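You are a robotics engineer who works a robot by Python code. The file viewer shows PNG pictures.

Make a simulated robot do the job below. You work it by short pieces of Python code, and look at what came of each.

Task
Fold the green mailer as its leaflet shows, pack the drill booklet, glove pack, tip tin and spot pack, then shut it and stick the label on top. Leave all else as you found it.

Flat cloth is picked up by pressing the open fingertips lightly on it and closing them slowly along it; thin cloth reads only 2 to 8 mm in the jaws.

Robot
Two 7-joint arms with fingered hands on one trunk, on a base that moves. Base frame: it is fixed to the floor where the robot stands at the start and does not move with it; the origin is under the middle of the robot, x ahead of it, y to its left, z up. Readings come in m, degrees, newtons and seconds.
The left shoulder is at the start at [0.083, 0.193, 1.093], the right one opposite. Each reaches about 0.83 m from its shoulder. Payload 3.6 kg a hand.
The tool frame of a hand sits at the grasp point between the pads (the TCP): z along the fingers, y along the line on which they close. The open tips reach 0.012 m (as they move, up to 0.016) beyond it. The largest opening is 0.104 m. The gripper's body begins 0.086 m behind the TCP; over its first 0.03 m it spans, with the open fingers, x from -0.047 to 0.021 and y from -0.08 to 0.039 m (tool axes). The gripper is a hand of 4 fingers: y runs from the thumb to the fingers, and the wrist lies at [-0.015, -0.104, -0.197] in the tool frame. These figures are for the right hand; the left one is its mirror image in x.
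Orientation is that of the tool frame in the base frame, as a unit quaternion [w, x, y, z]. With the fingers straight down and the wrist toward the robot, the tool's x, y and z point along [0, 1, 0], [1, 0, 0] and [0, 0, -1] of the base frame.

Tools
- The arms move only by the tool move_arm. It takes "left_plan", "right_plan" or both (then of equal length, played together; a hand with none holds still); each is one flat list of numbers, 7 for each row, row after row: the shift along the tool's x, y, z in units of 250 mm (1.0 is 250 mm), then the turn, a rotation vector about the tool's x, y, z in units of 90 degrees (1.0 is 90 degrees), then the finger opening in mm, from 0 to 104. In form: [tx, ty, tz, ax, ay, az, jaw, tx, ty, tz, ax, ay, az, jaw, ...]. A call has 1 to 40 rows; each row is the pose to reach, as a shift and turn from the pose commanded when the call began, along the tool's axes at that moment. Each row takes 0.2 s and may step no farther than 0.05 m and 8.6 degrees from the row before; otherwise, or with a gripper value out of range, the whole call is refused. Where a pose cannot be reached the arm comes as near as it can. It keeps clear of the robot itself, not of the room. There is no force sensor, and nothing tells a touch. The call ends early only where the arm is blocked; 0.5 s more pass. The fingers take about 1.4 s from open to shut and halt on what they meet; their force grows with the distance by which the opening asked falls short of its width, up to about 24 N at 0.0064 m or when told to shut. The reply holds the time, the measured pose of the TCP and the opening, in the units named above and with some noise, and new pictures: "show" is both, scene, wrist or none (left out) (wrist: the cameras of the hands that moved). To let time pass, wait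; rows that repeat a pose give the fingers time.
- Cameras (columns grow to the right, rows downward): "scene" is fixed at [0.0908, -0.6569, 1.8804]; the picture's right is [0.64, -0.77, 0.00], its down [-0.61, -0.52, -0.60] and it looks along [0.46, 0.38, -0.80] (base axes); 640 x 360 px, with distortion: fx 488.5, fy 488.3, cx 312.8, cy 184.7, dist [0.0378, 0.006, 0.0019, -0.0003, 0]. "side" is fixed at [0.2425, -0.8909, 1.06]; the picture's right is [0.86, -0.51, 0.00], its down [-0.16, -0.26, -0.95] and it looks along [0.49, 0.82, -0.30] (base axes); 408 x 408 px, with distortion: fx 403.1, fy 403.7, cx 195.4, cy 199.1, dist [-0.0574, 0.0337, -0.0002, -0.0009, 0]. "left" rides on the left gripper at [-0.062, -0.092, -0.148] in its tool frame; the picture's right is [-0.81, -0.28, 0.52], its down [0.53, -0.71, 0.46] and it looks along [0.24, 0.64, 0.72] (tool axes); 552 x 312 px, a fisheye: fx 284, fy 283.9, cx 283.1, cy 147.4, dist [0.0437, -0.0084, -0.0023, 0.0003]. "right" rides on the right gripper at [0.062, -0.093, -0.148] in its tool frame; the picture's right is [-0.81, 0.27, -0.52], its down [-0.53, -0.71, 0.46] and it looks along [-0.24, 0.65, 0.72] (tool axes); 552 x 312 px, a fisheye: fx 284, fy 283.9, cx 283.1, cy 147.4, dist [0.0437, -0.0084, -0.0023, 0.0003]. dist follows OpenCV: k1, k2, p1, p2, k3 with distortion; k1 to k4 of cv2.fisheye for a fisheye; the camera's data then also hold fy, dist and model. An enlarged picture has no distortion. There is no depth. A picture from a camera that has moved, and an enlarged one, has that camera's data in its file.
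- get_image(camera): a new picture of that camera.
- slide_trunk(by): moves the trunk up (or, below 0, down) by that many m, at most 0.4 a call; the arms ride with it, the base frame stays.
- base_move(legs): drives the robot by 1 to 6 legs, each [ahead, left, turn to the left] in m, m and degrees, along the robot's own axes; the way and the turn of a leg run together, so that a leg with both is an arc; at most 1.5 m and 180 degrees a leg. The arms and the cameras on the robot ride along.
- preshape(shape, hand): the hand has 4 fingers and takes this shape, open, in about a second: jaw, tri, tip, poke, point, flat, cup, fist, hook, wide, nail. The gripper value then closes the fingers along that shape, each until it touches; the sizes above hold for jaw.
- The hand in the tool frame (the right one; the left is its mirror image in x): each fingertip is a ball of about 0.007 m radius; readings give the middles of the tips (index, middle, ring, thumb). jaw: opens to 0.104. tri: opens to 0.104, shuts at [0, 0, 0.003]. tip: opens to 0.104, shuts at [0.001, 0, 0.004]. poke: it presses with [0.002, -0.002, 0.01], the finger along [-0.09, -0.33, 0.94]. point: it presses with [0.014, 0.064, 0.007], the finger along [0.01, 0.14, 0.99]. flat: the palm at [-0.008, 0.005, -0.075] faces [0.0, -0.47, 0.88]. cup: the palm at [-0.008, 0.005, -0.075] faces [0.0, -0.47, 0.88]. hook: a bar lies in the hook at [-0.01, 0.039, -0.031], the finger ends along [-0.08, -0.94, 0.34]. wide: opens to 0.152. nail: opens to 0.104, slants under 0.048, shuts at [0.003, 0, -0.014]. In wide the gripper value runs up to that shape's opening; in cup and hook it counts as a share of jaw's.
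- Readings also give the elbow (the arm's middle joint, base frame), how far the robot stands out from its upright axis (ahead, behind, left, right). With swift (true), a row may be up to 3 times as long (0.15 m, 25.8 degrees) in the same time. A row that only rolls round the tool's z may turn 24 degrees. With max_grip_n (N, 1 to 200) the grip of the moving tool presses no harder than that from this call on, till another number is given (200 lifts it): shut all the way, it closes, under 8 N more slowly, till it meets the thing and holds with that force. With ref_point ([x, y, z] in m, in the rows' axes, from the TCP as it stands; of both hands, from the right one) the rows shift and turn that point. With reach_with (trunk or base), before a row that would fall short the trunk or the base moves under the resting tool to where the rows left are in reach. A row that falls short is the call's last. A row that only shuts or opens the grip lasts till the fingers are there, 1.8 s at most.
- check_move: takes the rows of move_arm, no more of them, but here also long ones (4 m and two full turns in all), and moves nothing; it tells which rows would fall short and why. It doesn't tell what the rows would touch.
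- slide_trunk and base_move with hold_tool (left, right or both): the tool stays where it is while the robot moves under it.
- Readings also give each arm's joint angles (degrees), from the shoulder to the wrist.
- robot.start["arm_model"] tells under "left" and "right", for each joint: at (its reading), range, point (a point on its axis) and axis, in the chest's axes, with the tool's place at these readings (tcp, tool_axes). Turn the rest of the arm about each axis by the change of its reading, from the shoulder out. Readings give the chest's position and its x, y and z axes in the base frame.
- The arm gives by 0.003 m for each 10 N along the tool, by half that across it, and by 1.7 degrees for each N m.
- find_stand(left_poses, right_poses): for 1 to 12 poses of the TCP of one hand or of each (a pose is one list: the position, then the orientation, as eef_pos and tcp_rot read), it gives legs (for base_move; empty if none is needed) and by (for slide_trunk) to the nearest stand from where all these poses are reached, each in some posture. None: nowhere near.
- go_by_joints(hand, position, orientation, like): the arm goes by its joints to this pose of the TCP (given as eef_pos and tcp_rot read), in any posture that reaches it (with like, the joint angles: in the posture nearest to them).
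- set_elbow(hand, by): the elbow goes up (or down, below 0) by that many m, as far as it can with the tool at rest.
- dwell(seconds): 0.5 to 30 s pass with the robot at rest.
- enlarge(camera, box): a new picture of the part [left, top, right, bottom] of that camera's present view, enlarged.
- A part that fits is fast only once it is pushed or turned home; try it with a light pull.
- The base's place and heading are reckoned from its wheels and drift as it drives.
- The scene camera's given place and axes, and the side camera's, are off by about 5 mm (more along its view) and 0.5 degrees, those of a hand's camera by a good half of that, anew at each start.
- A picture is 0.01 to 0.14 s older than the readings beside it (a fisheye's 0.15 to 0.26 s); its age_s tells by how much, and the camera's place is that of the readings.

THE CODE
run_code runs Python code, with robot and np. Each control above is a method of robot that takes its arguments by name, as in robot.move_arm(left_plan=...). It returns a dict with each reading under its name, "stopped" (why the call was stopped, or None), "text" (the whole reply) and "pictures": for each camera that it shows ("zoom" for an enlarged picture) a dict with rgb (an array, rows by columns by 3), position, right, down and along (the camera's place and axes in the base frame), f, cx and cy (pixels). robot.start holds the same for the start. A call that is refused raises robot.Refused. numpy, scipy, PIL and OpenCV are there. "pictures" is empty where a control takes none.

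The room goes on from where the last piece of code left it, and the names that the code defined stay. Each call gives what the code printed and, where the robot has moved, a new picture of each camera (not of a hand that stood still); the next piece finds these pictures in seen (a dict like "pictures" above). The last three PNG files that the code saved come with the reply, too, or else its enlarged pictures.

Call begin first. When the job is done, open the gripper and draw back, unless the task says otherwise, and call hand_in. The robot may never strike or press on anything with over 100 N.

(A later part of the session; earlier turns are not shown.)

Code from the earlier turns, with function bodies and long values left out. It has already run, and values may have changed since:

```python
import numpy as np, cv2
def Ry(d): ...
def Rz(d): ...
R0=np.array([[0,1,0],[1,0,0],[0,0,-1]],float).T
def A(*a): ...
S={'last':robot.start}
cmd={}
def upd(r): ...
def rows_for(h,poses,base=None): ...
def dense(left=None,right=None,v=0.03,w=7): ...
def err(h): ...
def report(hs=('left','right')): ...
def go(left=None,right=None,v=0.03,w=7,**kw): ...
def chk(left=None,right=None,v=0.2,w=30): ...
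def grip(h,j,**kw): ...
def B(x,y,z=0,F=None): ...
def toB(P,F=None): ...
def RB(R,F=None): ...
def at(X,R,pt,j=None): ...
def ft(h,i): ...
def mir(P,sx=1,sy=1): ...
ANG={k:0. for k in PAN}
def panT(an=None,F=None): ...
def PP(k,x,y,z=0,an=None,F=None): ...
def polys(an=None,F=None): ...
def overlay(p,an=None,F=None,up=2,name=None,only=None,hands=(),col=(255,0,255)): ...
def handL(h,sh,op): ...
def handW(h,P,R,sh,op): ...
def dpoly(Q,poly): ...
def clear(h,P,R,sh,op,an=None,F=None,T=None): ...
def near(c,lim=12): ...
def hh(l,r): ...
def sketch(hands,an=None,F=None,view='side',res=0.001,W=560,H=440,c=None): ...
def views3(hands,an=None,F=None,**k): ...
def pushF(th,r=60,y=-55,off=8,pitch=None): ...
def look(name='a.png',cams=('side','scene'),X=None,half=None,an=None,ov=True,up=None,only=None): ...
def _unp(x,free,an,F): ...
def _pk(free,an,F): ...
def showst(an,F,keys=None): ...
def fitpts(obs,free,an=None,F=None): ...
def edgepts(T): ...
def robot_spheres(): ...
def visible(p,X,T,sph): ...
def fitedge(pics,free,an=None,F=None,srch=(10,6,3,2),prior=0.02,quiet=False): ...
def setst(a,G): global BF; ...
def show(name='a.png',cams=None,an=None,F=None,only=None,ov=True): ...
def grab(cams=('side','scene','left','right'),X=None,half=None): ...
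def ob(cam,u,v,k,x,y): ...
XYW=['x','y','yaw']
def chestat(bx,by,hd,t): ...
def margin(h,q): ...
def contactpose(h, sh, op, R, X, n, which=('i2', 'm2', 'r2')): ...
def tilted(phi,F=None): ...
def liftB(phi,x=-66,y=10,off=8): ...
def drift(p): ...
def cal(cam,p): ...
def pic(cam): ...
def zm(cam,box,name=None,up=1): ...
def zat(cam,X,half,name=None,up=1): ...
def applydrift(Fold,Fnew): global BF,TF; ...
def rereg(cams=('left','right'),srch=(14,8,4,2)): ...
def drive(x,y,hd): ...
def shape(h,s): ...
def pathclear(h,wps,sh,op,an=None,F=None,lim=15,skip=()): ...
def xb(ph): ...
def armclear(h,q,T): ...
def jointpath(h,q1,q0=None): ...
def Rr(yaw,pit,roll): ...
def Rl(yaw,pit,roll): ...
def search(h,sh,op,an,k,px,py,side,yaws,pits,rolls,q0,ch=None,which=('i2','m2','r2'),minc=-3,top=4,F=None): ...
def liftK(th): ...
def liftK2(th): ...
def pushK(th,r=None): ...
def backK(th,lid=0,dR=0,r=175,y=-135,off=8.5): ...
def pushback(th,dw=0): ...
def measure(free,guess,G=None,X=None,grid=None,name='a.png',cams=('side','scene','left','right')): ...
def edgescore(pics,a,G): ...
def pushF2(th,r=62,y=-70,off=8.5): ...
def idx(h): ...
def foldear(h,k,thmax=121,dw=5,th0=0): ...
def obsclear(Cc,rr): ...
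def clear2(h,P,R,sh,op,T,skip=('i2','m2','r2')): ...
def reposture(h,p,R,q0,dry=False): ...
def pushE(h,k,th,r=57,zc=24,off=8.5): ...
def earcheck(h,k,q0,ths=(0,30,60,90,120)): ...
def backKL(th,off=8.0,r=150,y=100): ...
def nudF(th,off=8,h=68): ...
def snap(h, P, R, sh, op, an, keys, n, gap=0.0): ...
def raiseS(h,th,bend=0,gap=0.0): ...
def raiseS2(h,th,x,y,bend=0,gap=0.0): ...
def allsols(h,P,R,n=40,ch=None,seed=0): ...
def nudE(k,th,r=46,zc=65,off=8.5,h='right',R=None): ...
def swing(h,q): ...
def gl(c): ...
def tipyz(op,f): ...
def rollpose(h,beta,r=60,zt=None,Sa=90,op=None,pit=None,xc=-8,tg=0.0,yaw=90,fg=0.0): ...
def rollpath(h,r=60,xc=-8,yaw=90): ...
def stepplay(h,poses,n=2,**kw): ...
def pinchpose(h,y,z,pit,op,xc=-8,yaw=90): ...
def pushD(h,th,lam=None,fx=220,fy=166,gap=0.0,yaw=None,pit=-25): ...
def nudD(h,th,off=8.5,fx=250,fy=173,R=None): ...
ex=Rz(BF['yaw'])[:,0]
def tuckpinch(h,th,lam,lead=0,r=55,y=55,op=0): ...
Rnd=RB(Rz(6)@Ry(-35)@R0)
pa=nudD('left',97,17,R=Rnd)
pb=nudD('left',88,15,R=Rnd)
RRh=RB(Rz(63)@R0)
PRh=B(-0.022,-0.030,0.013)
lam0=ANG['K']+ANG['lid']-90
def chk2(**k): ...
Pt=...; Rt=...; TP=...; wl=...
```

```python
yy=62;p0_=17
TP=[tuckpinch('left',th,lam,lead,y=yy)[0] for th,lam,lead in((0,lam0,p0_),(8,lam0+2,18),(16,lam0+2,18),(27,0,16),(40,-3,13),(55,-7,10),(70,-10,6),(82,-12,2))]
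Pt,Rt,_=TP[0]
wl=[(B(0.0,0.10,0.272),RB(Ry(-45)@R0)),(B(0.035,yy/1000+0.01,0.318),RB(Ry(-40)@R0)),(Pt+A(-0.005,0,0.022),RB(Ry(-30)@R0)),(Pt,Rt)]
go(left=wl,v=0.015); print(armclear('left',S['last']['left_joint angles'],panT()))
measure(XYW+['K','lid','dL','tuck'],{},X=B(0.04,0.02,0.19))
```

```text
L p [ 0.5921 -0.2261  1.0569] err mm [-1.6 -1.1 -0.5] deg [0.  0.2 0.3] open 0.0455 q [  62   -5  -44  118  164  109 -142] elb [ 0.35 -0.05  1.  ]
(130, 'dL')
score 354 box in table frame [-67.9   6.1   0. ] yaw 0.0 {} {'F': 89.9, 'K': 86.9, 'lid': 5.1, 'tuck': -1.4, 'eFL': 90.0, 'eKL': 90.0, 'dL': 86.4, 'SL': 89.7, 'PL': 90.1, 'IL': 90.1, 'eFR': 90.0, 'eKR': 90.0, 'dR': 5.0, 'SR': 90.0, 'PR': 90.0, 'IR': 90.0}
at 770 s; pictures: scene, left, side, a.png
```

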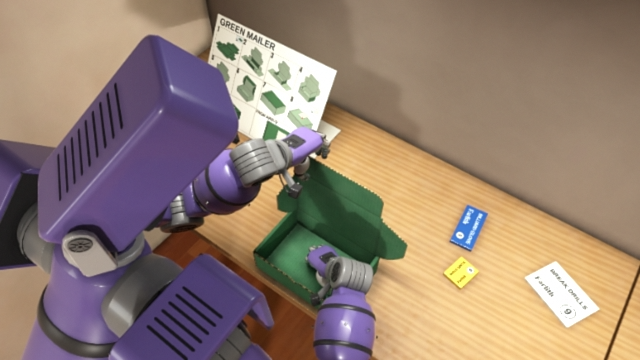

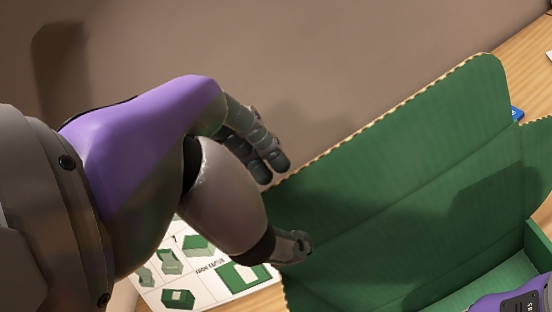

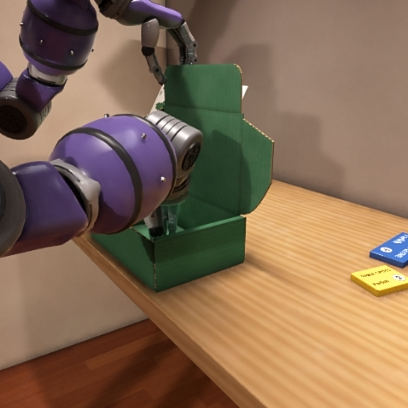

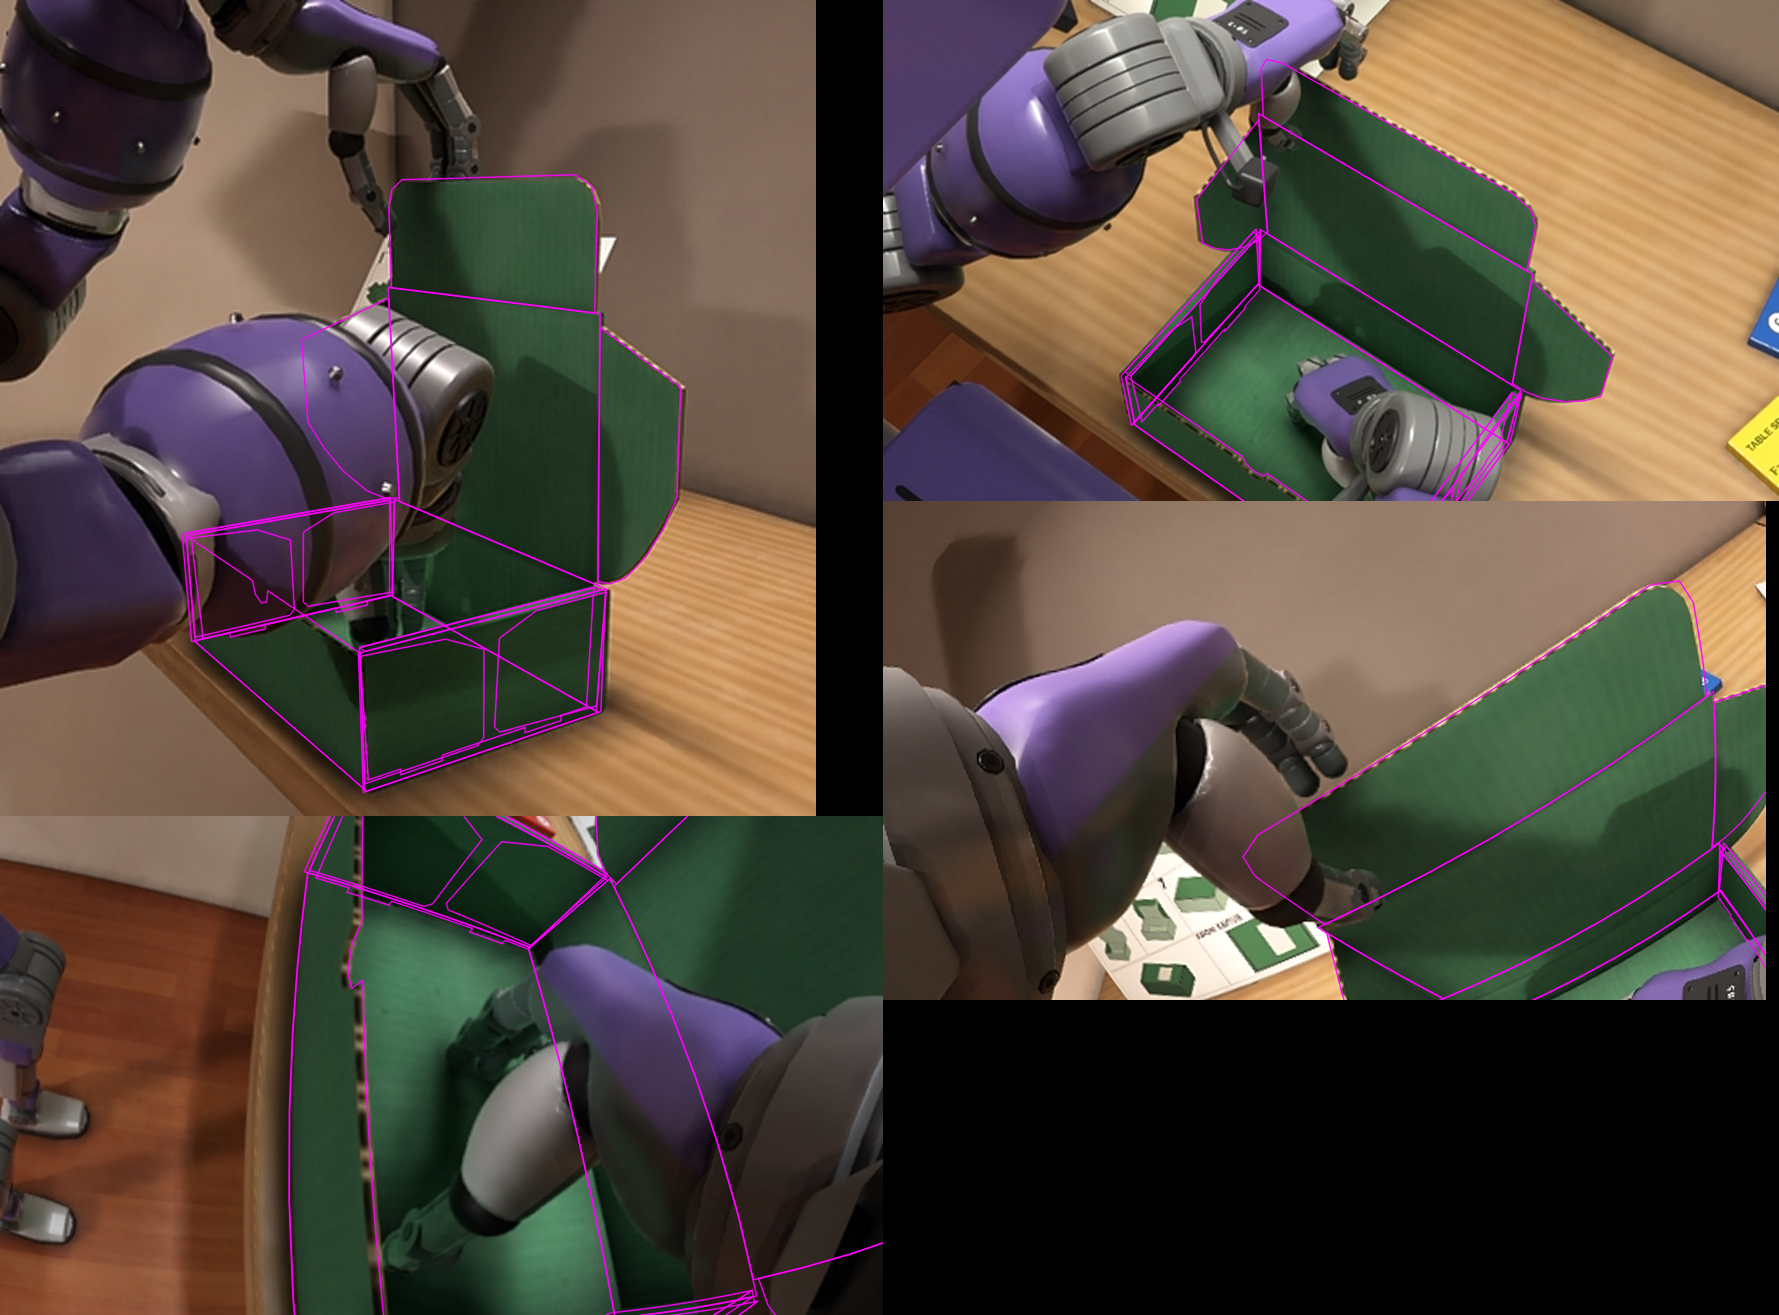

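```python
grip('left',0)
go(left=TP[1:4],v=0.004,w=3); report(['right'])
measure(XYW+['K','lid','tuck'],{},grid=[{'lid':3,'tuck':27},{'lid':6,'tuck':15},{'lid':9,'tuck':3}],X=B(0.04,0.02,0.19))
```

```text
L p [ 0.5921 -0.2259  1.0569] err mm [-1.6 -0.9 -0.5] deg [0.  0.2 0.3] open 0.0002 q [  62   -5  -44  118  164  109 -142] elb [ 0.35 -0.05  1.  ]
L p [ 0.5714 -0.2279  1.0538] err mm [-1.1 -1.4  2.9] deg [ 0.2 -0.2 -0.4] open 0.0001 q [  54    7  -62  127  141   94 -129] elb [0.31 0.01 0.96]
R p [ 0.5035 -0.3221  0.7742] err mm [3.2 1.5 8.2] deg [ 0.5 -0.5 -0.1] open 0.0892 q [  27   33  -22  108 -125   67  141] elb [ 0.22 -0.56  0.96]
score 300 box in table frame [-67.3   7.1   0. ] yaw 0.2 {} {'F': 89.9, 'K': 87.5, 'lid': 8.0, 'tuck': 11.2, 'eFL': 90.0, 'eKL': 90.0, 'dL': 86.4, 'SL': 89.7, 'PL': 90.1, 'IL': 90.1, 'eFR': 90.0, 'eKR': 90.0, 'dR': 5.0, 'SR': 90.0, 'PR': 90.0, 'IR': 90.0}
at 774 s; pictures: scene, left, side, a.png
```

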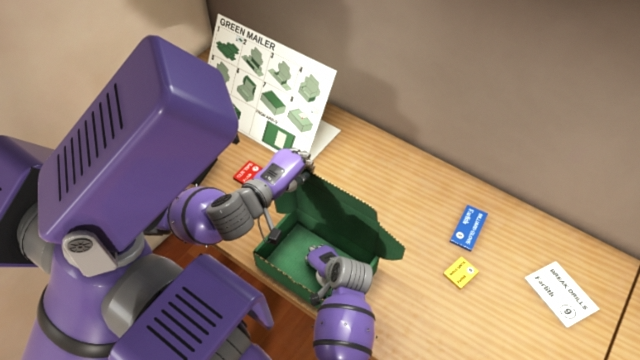

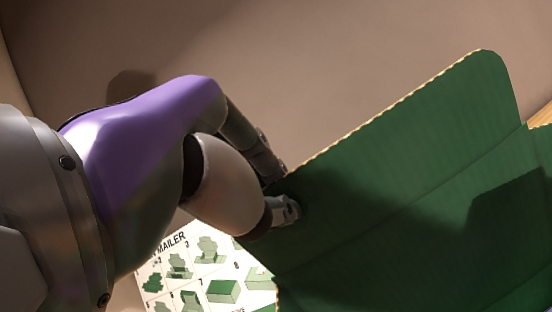

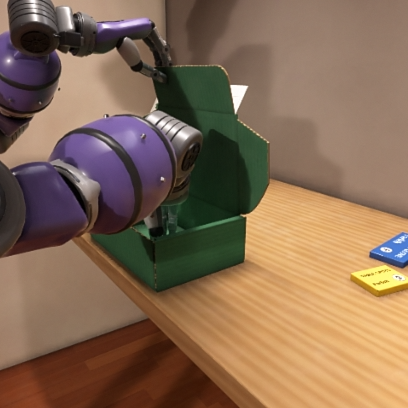

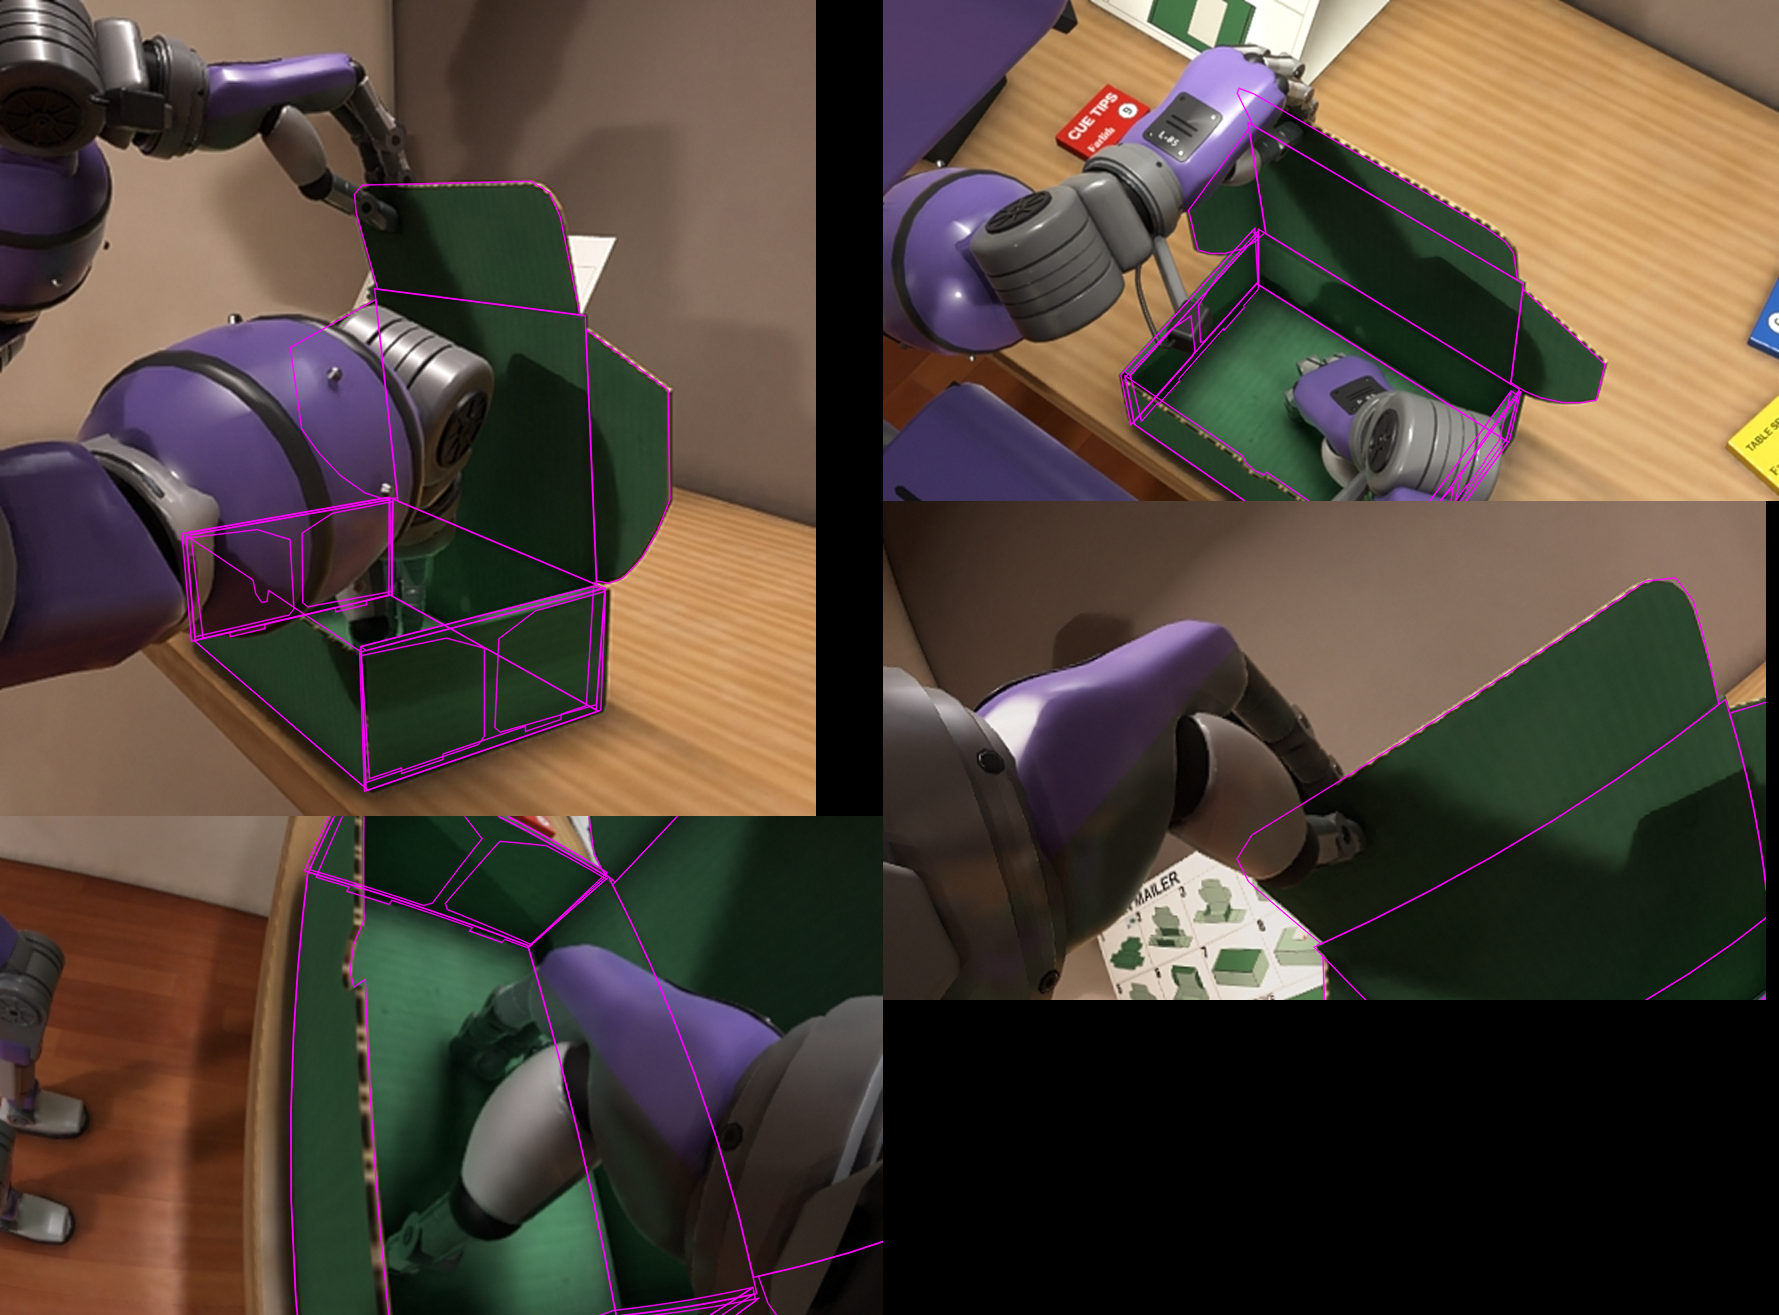

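```python
go(left=TP[4:6],v=0.003,w=3); report(['right'])
measure(XYW+['K','lid','tuck'],{},grid=[{'lid':l,'tuck':t} for l,t in((-3,52),(0,42),(4,28),(8,14))],X=B(0.04,0.02,0.19))
```

```text
L p [ 0.5736 -0.228   1.0438] err mm [-2.1 -1.8  6.8] deg [ 0.3 -0.5 -0.3] open 0.0 q [  52   13  -70  122  122   82 -116] elb [0.29 0.04 0.95]
R p [ 0.5034 -0.3221  0.7742] err mm [3.1 1.5 8.2] deg [ 0.3 -0.7 -0.2] open 0.0896 q [  27   33  -22  108 -125   67  141] elb [ 0.22 -0.56  0.96]
score 307 box in table frame [-67.1   7.2   0. ] yaw 0.2 {} {'F': 89.9, 'K': 87.5, 'lid': -0.4, 'tuck': 42.7, 'eFL': 90.0, 'eKL': 90.0, 'dL': 86.4, 'SL': 89.7, 'PL': 90.1, 'IL': 90.1, 'eFR': 90.0, 'eKR': 90.0, 'dR': 5.0, 'SR': 90.0, 'PR': 90.0, 'IR': 90.0}
at 776 s; pictures: scene, left, side, a.png
```

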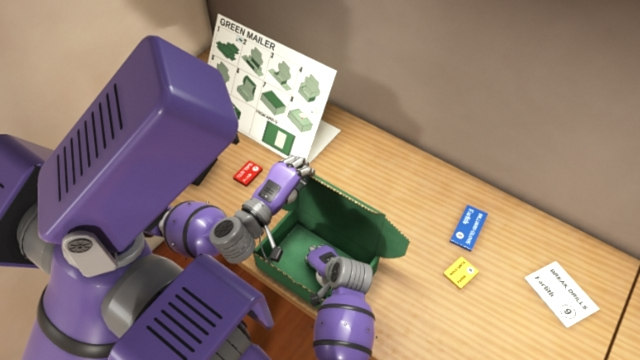

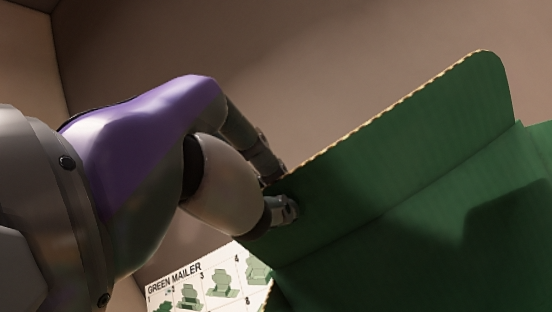

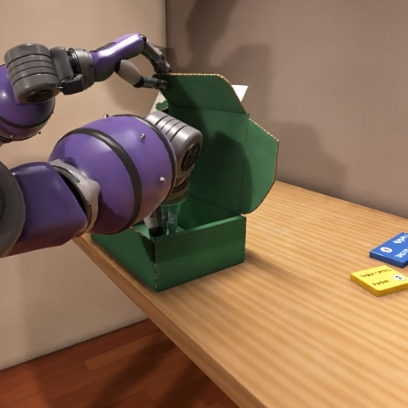

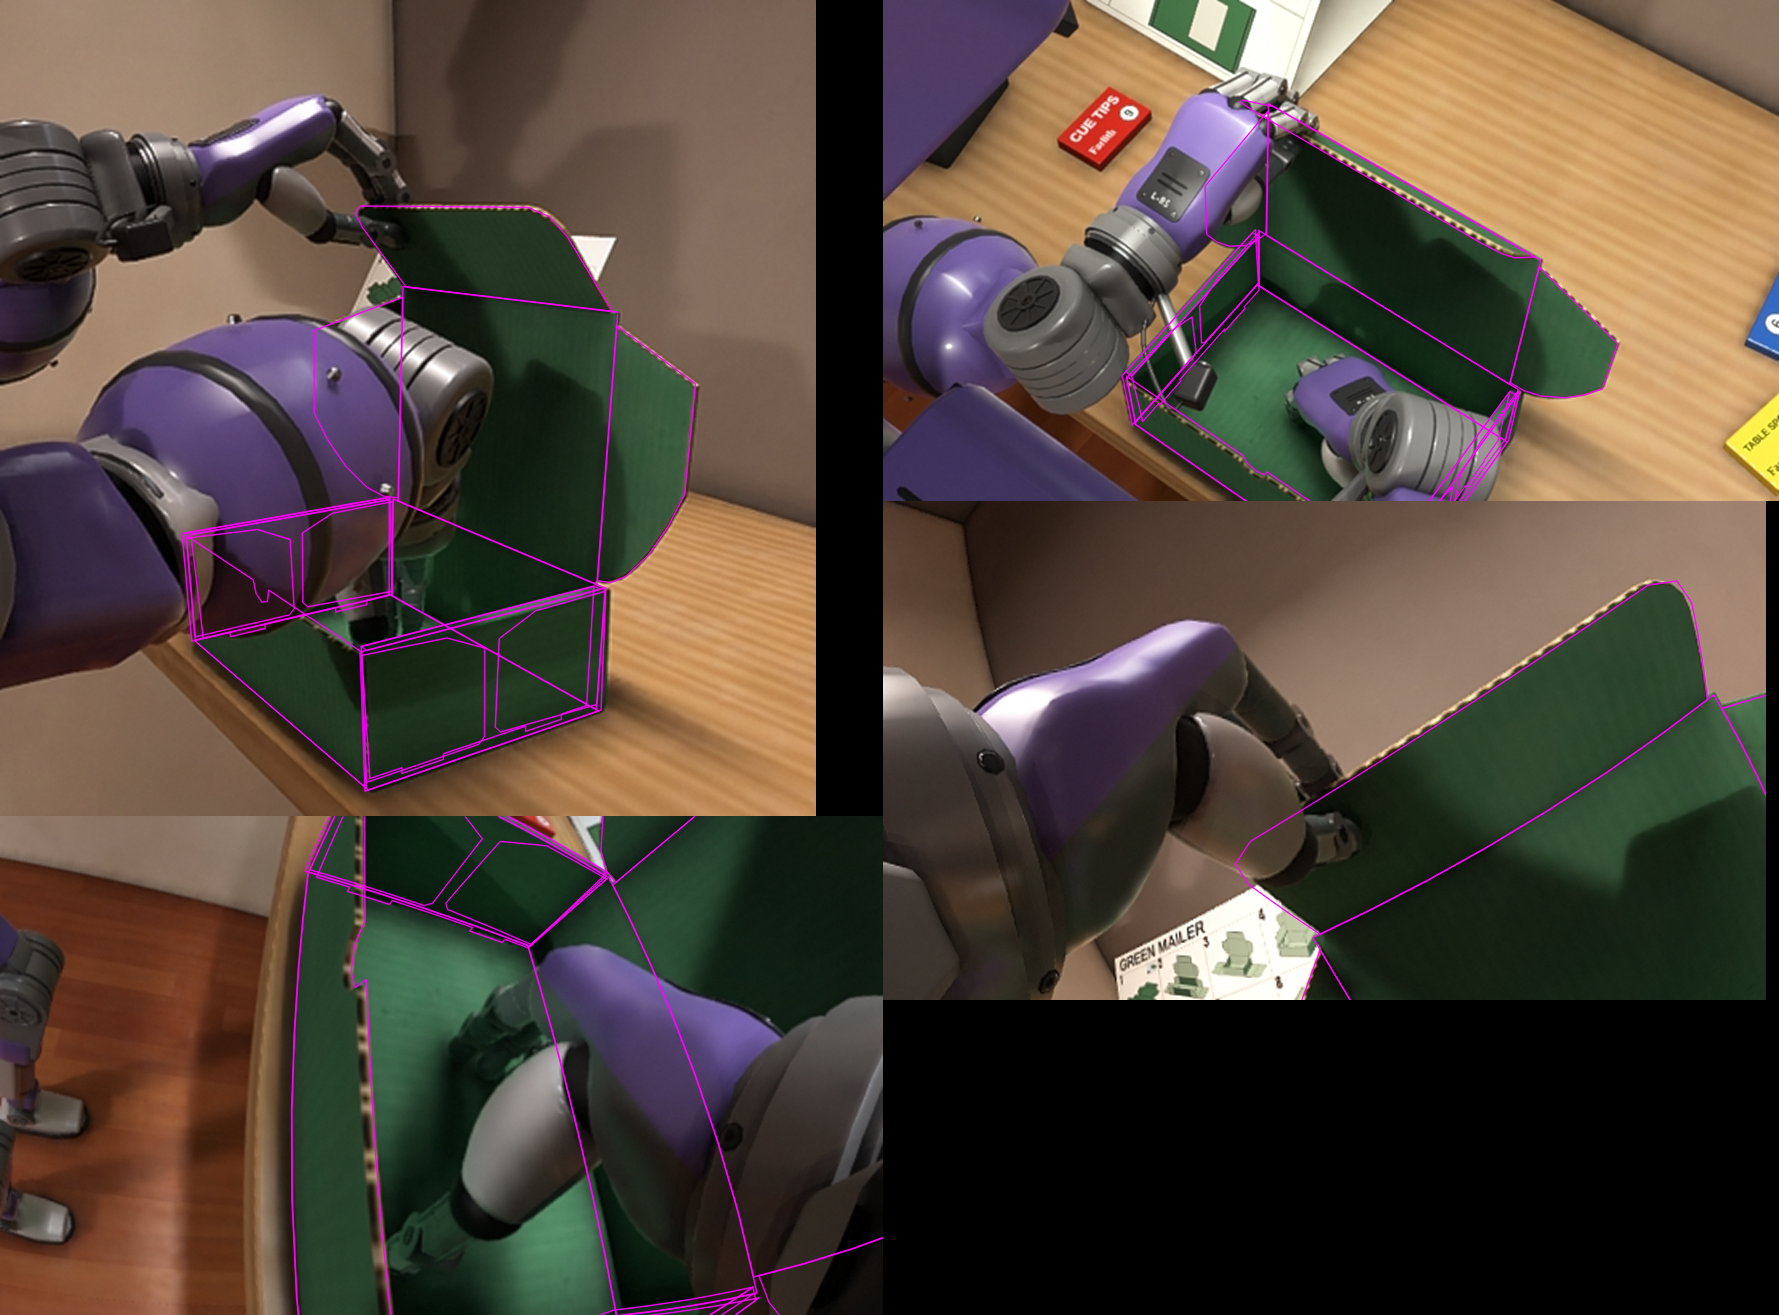

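```python
T2=[tuckpinch('left',th,lam,lead,y=yy) for th,lam,lead in((70,-10,6),(84,-12,-1),(100,-14,-12))]
for (P,R,o),an in T2: print(np.round(toB(P)*1000),near(clear('left',P,R,'jaw',0,an),25),hh((P,R,'jaw',0),(*cmd['right'],'jaw',90)),near(clear('right',*cmd['right'],'jaw',90,an),40))
go(left=[x[0] for x in T2],v=0.004,w=3); report(['right']); print(armclear('left',S['last']['left_joint angles'],panT()))
measure(XYW+['K','lid','tuck'],{},grid=[{'lid':l,'tuck':t} for l,t in((-11,95),(-10,88))],X=B(0.04,0.02,0.19),name='b.png')
upd(robot.dwell(seconds=5))
th1=ANG['tuck']-27
T3=[tuckpinch('left',th,lam,lead,y=yy)[0] for th,lam,lead in((84,-10,-4),(th1,-5,0))]
go(left=T3,v=0.006,w=4); grip('left',40)
P,R=cmd['left']; go(left=[(P-0.045*R[:,2],R)],v=0.015)
measure(XYW+['K','lid','tuck'],{},grid=[{'lid':l,'tuck':t} for l,t in((-2,th1),(0,th1-8),(-5,th1+5))],X=B(0.04,0.02,0.19))
```

```text
[ 62.  62. 265.] tuck:-3(r2) (66, 'cam', 'cam') base:-8(m2) F:26(t2) eFR:37(t2) SR:33(wrist) PR:31(wrist) IR:31(wrist) table:-6(m2)
[ 62.  62. 253.] tuck:-3(m2) (51, 'cam', 'cam') base:-8(m2) F:26(t2) eFR:37(t2) SR:33(wrist) PR:31(wrist) IR:31(wrist) table:-6(m2)
[ 65.  62. 239.] tuck:-3(m2) (43, 'cam', 'cam') base:-8(m2) F:26(t2) eFR:37(t2) SR:33(wrist) PR:31(wrist) IR:31(wrist) table:-6(m2)
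L p [ 0.5812 -0.2262  1.0037] err mm [-0.5 -1.7  3.7] deg [-0.2 -0.4 -0. ] open 0.0 q [ 50  16 -77 107  99  78 -92] elb [0.28 0.05 0.95]
R p [ 0.5037 -0.3219  0.7742] err mm [3.4 1.7 8.2] deg [ 0.3 -0.7 -0.2] open 0.0896 q [  27   33  -22  108 -125   67  141] elb [ 0.22 -0.56  0.96]
(87, 'SL')
score 311 box in table frame [-67.6   7.3   0. ] yaw 0.4 {} {'F': 89.9, 'K': 82.1, 'lid': -3.1, 'tuck': 96.3, 'eFL': 90.0, 'eKL': 90.0, 'dL': 86.4, 'SL': 89.7, 'PL': 90.1, 'IL': 90.1, 'eFR': 90.0, 'eKR': 90.0, 'dR': 5.0, 'SR': 90.0, 'PR': 90.0, 'IR': 90.0}
L p [ 0.5688 -0.2262  1.0255] err mm [-0.2 -1.   1.7] deg [ 0.3  0.1 -0.3] open 0.0 q [  49   15  -74  118  113   80 -107] elb [0.28 0.05 0.95]
L p [ 0.5684 -0.2256  1.0244] err mm [-0.6 -0.4  0.6] deg [0.3 0.1 0. ] open 0.0401 q [  49   15  -74  118  112   80 -107] elb [0.28 0.05 0.95]
L p [ 0.5288 -0.2286  1.043 ] err mm [ 0.2 -0.4 -0.2] deg [ 0.2  0.  -0.2] open 0.0401 q [  47   15  -77  125  110   84 -113] elb [0.27 0.04 0.94]
score 357 box in table frame [-67.7   7.2   0. ] yaw 0.4 {} {'F': 89.9, 'K': 82.2, 'lid': 3.1, 'tuck': 71.0, 'eFL': 90.0, 'eKL': 90.0, 'dL': 86.4, 'SL': 89.7, 'PL': 90.1, 'IL': 90.1, 'eFR': 90.0, 'eKR': 90.0, 'dR': 5.0, 'SR': 90.0, 'PR': 90.0, 'IR': 90.0}
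at 788 s; pictures: scene, left, side, b.png, a.png
```

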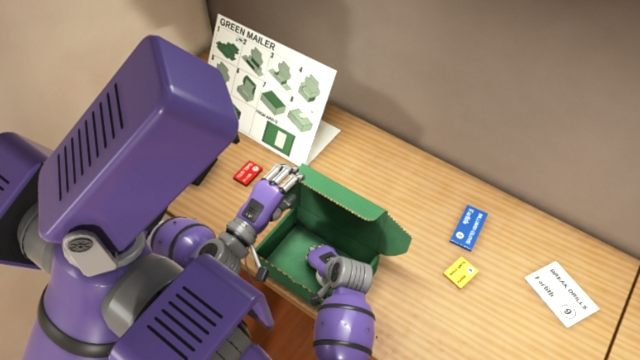

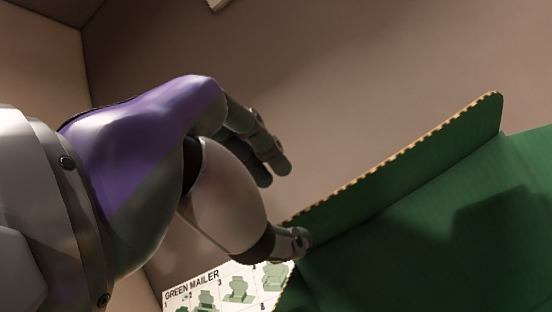

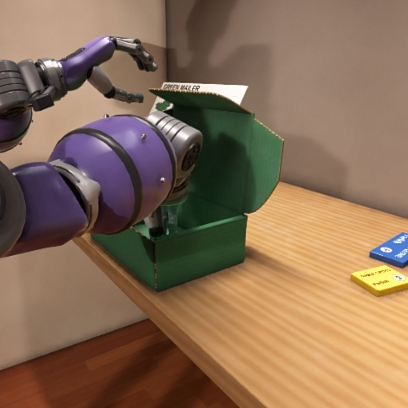

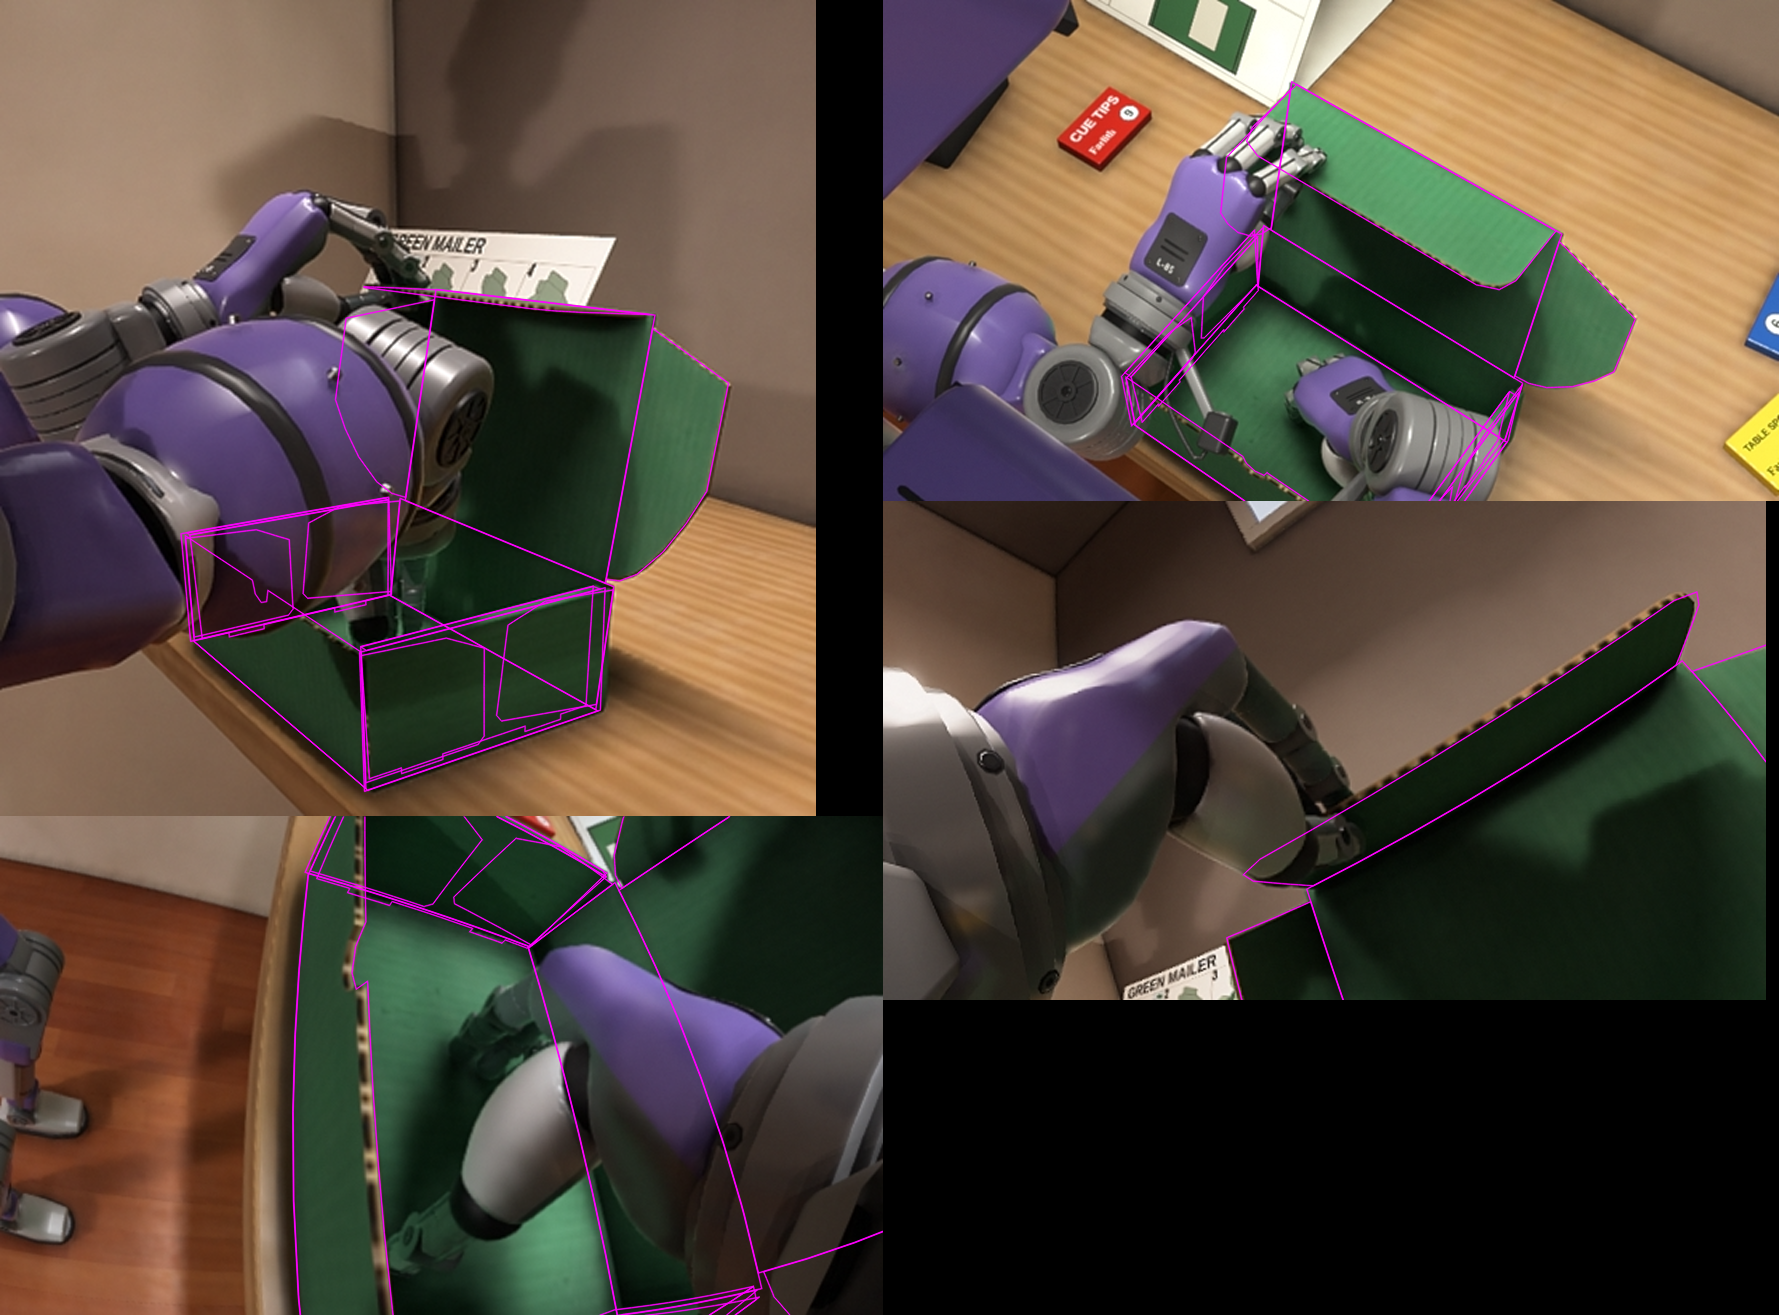

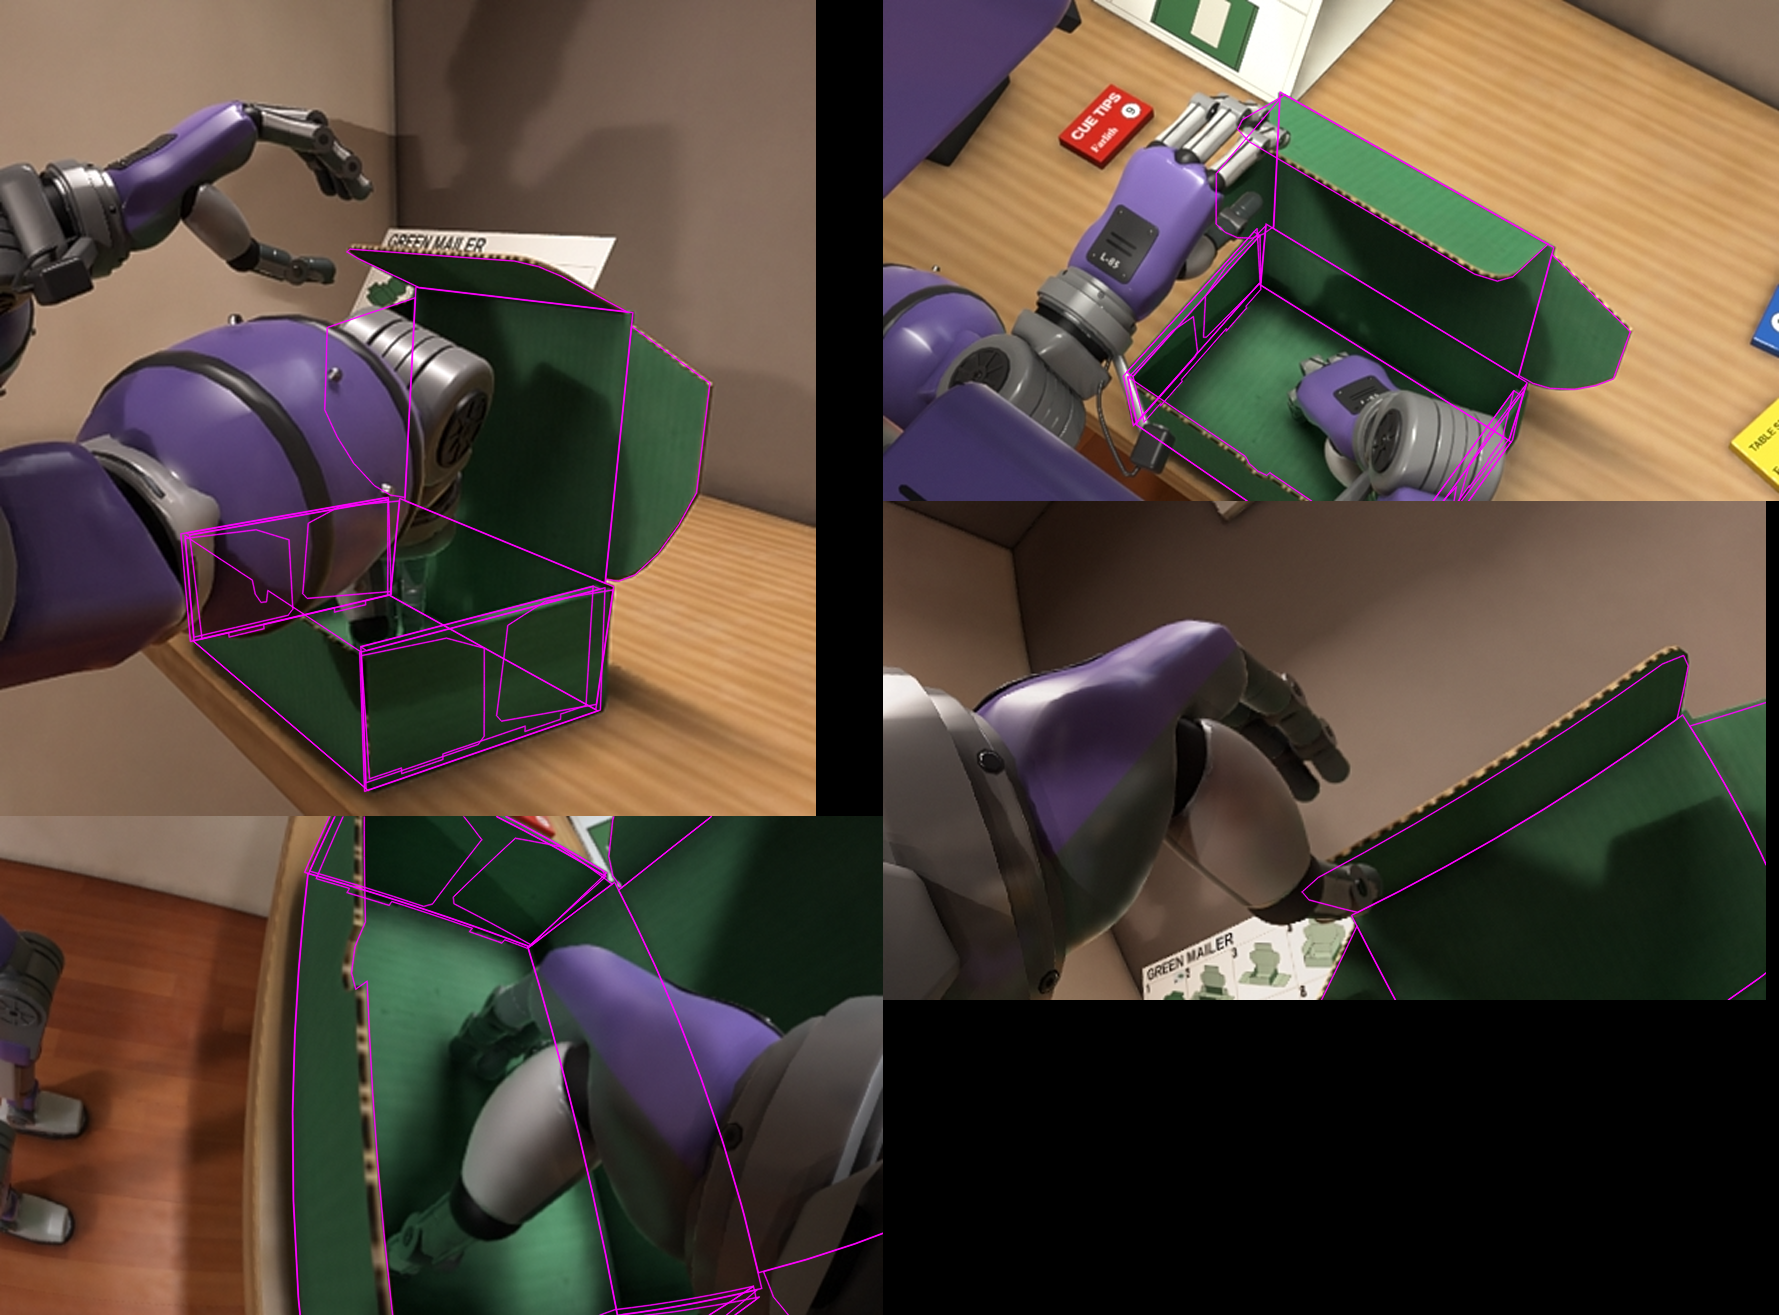

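```python
a=zat('right',B(0,0.118,0.01),100,'c.png',1)
P,R=cmd['left']; go(left=[(P+A(-0.015,0,0.035),RB(Ry(-50)@R0))],quiet=True); shape('left','point')
def pushT(h,th,lam=-4,r=None,y=35,gap=0.0,pit=-28):
    r=np.interp(th,[70,140],[59,53]) if r is None else r
    an={'tuck':th,'lid':lam+90-ANG['K']}; R=RB(Ry(pit)@R0); P=at(PP('tuck',318.5+r,y,-8,an),R,idx(h))[0]
    return (snap(h,P,R,'point',0,an,['tuck'],-panT(an)['tuck'][0][:,2],gap),R,None),an
for th in (71,90,110,125,140):
    (P,R,_),an=pushT('left',th); print(th,np.round(toB(P+R@idx('left'))*1000),near(clear('left',P,R,'point',0,an),25),hh((P,R,'point',0),(*cmd['right'],'jaw',90)))
wl=[(pushT('left',71,gap=0.02)[0][0]+A(-0.03,0,0.01),RB(Ry(-35)@R0)),pushT('left',71,gap=0.01)[0]]
pathclear('left',wl,'point',0); print(chk2(left=wl+[pushT('left',t)[0] for t in (71,90,110,125,140)]))
```

```text
71 [ 51.  35. 268.] tuck:-0(i2) (128, 't1', 'wrist')
90 [ 46.  35. 250.] tuck:-0(i2) (118, 't1', 'wrist')
110 [ 47.  35. 230.] tuck:0(i2) (108, 'cam', 'cam')
125 [ 52.  35. 217.] tuck:-0(i2) (96, 'cam', 'cam')
140 [ 59.  35. 206.] tuck:0(i2) (85, 'cam', 'cam')
left min clearance (8.6, 'tuck', 'i2') at 6 of 7
every row is in reach /7
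at 791 s; pictures: scene, left, side, c.png
```

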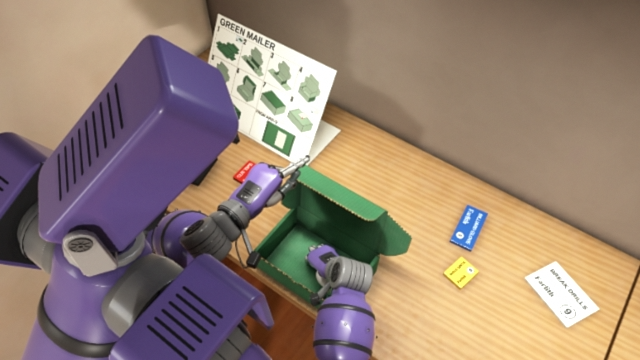

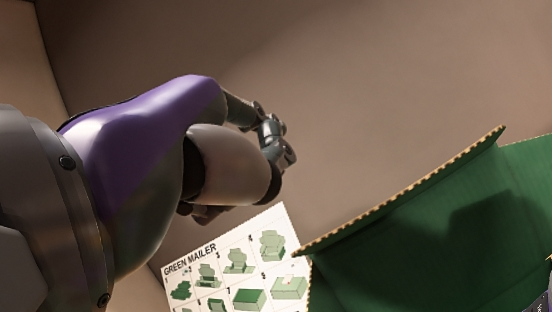

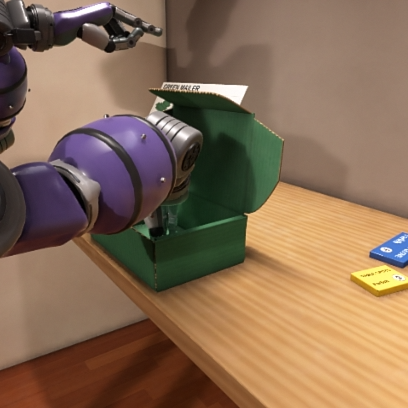

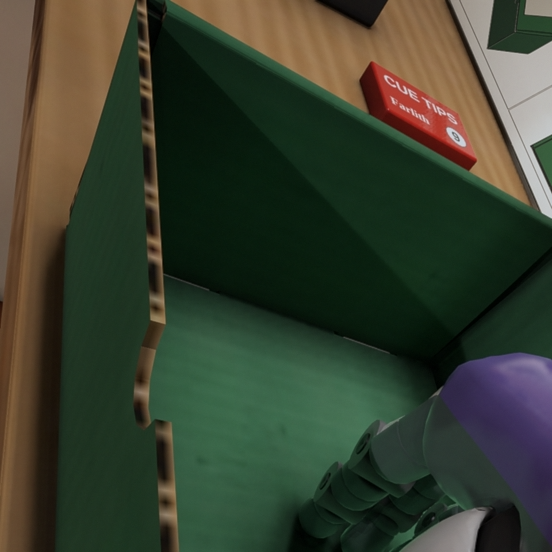

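```python
go(left=wl,v=0.015)
go(left=[pushT('left',t)[0] for t in (71,80,90,100,112)],v=0.005)
measure(XYW+['K','lid','tuck'],{},grid=[{'lid':l,'tuck':t} for l,t in((4,110),(9,102),(14,95))],X=B(0.04,0.02,0.17))
```

```text
L p [ 0.5155 -0.2418  1.0105] err mm [-0.3  0.5  2.1] deg [0.1 0.2 0.2] open 0.0003 q [  44   -1  -60  130  141  102 -138] elb [ 0.27 -0.04  0.94]
L p [ 0.5062 -0.2437  0.9612] err mm [-2.  -0.9  1.4] deg [-0.  -0.3  0.2] open 0.0003 q [  39    4  -63  127  138   95 -131] elb [ 0.24 -0.02  0.93]
score 374 box in table frame [-67.5   6.6   0. ] yaw 0.4 {} {'F': 89.9, 'K': 82.3, 'lid': 3.8, 'tuck': 106.4, 'eFL': 90.0, 'eKL': 90.0, 'dL': 86.4, 'SL': 89.7, 'PL': 90.1, 'IL': 90.1, 'eFR': 90.0, 'eKR': 90.0, 'dR': 5.0, 'SR': 90.0, 'PR': 90.0, 'IR': 90.0}
at 795 s; pictures: scene, left, side, a.png
```

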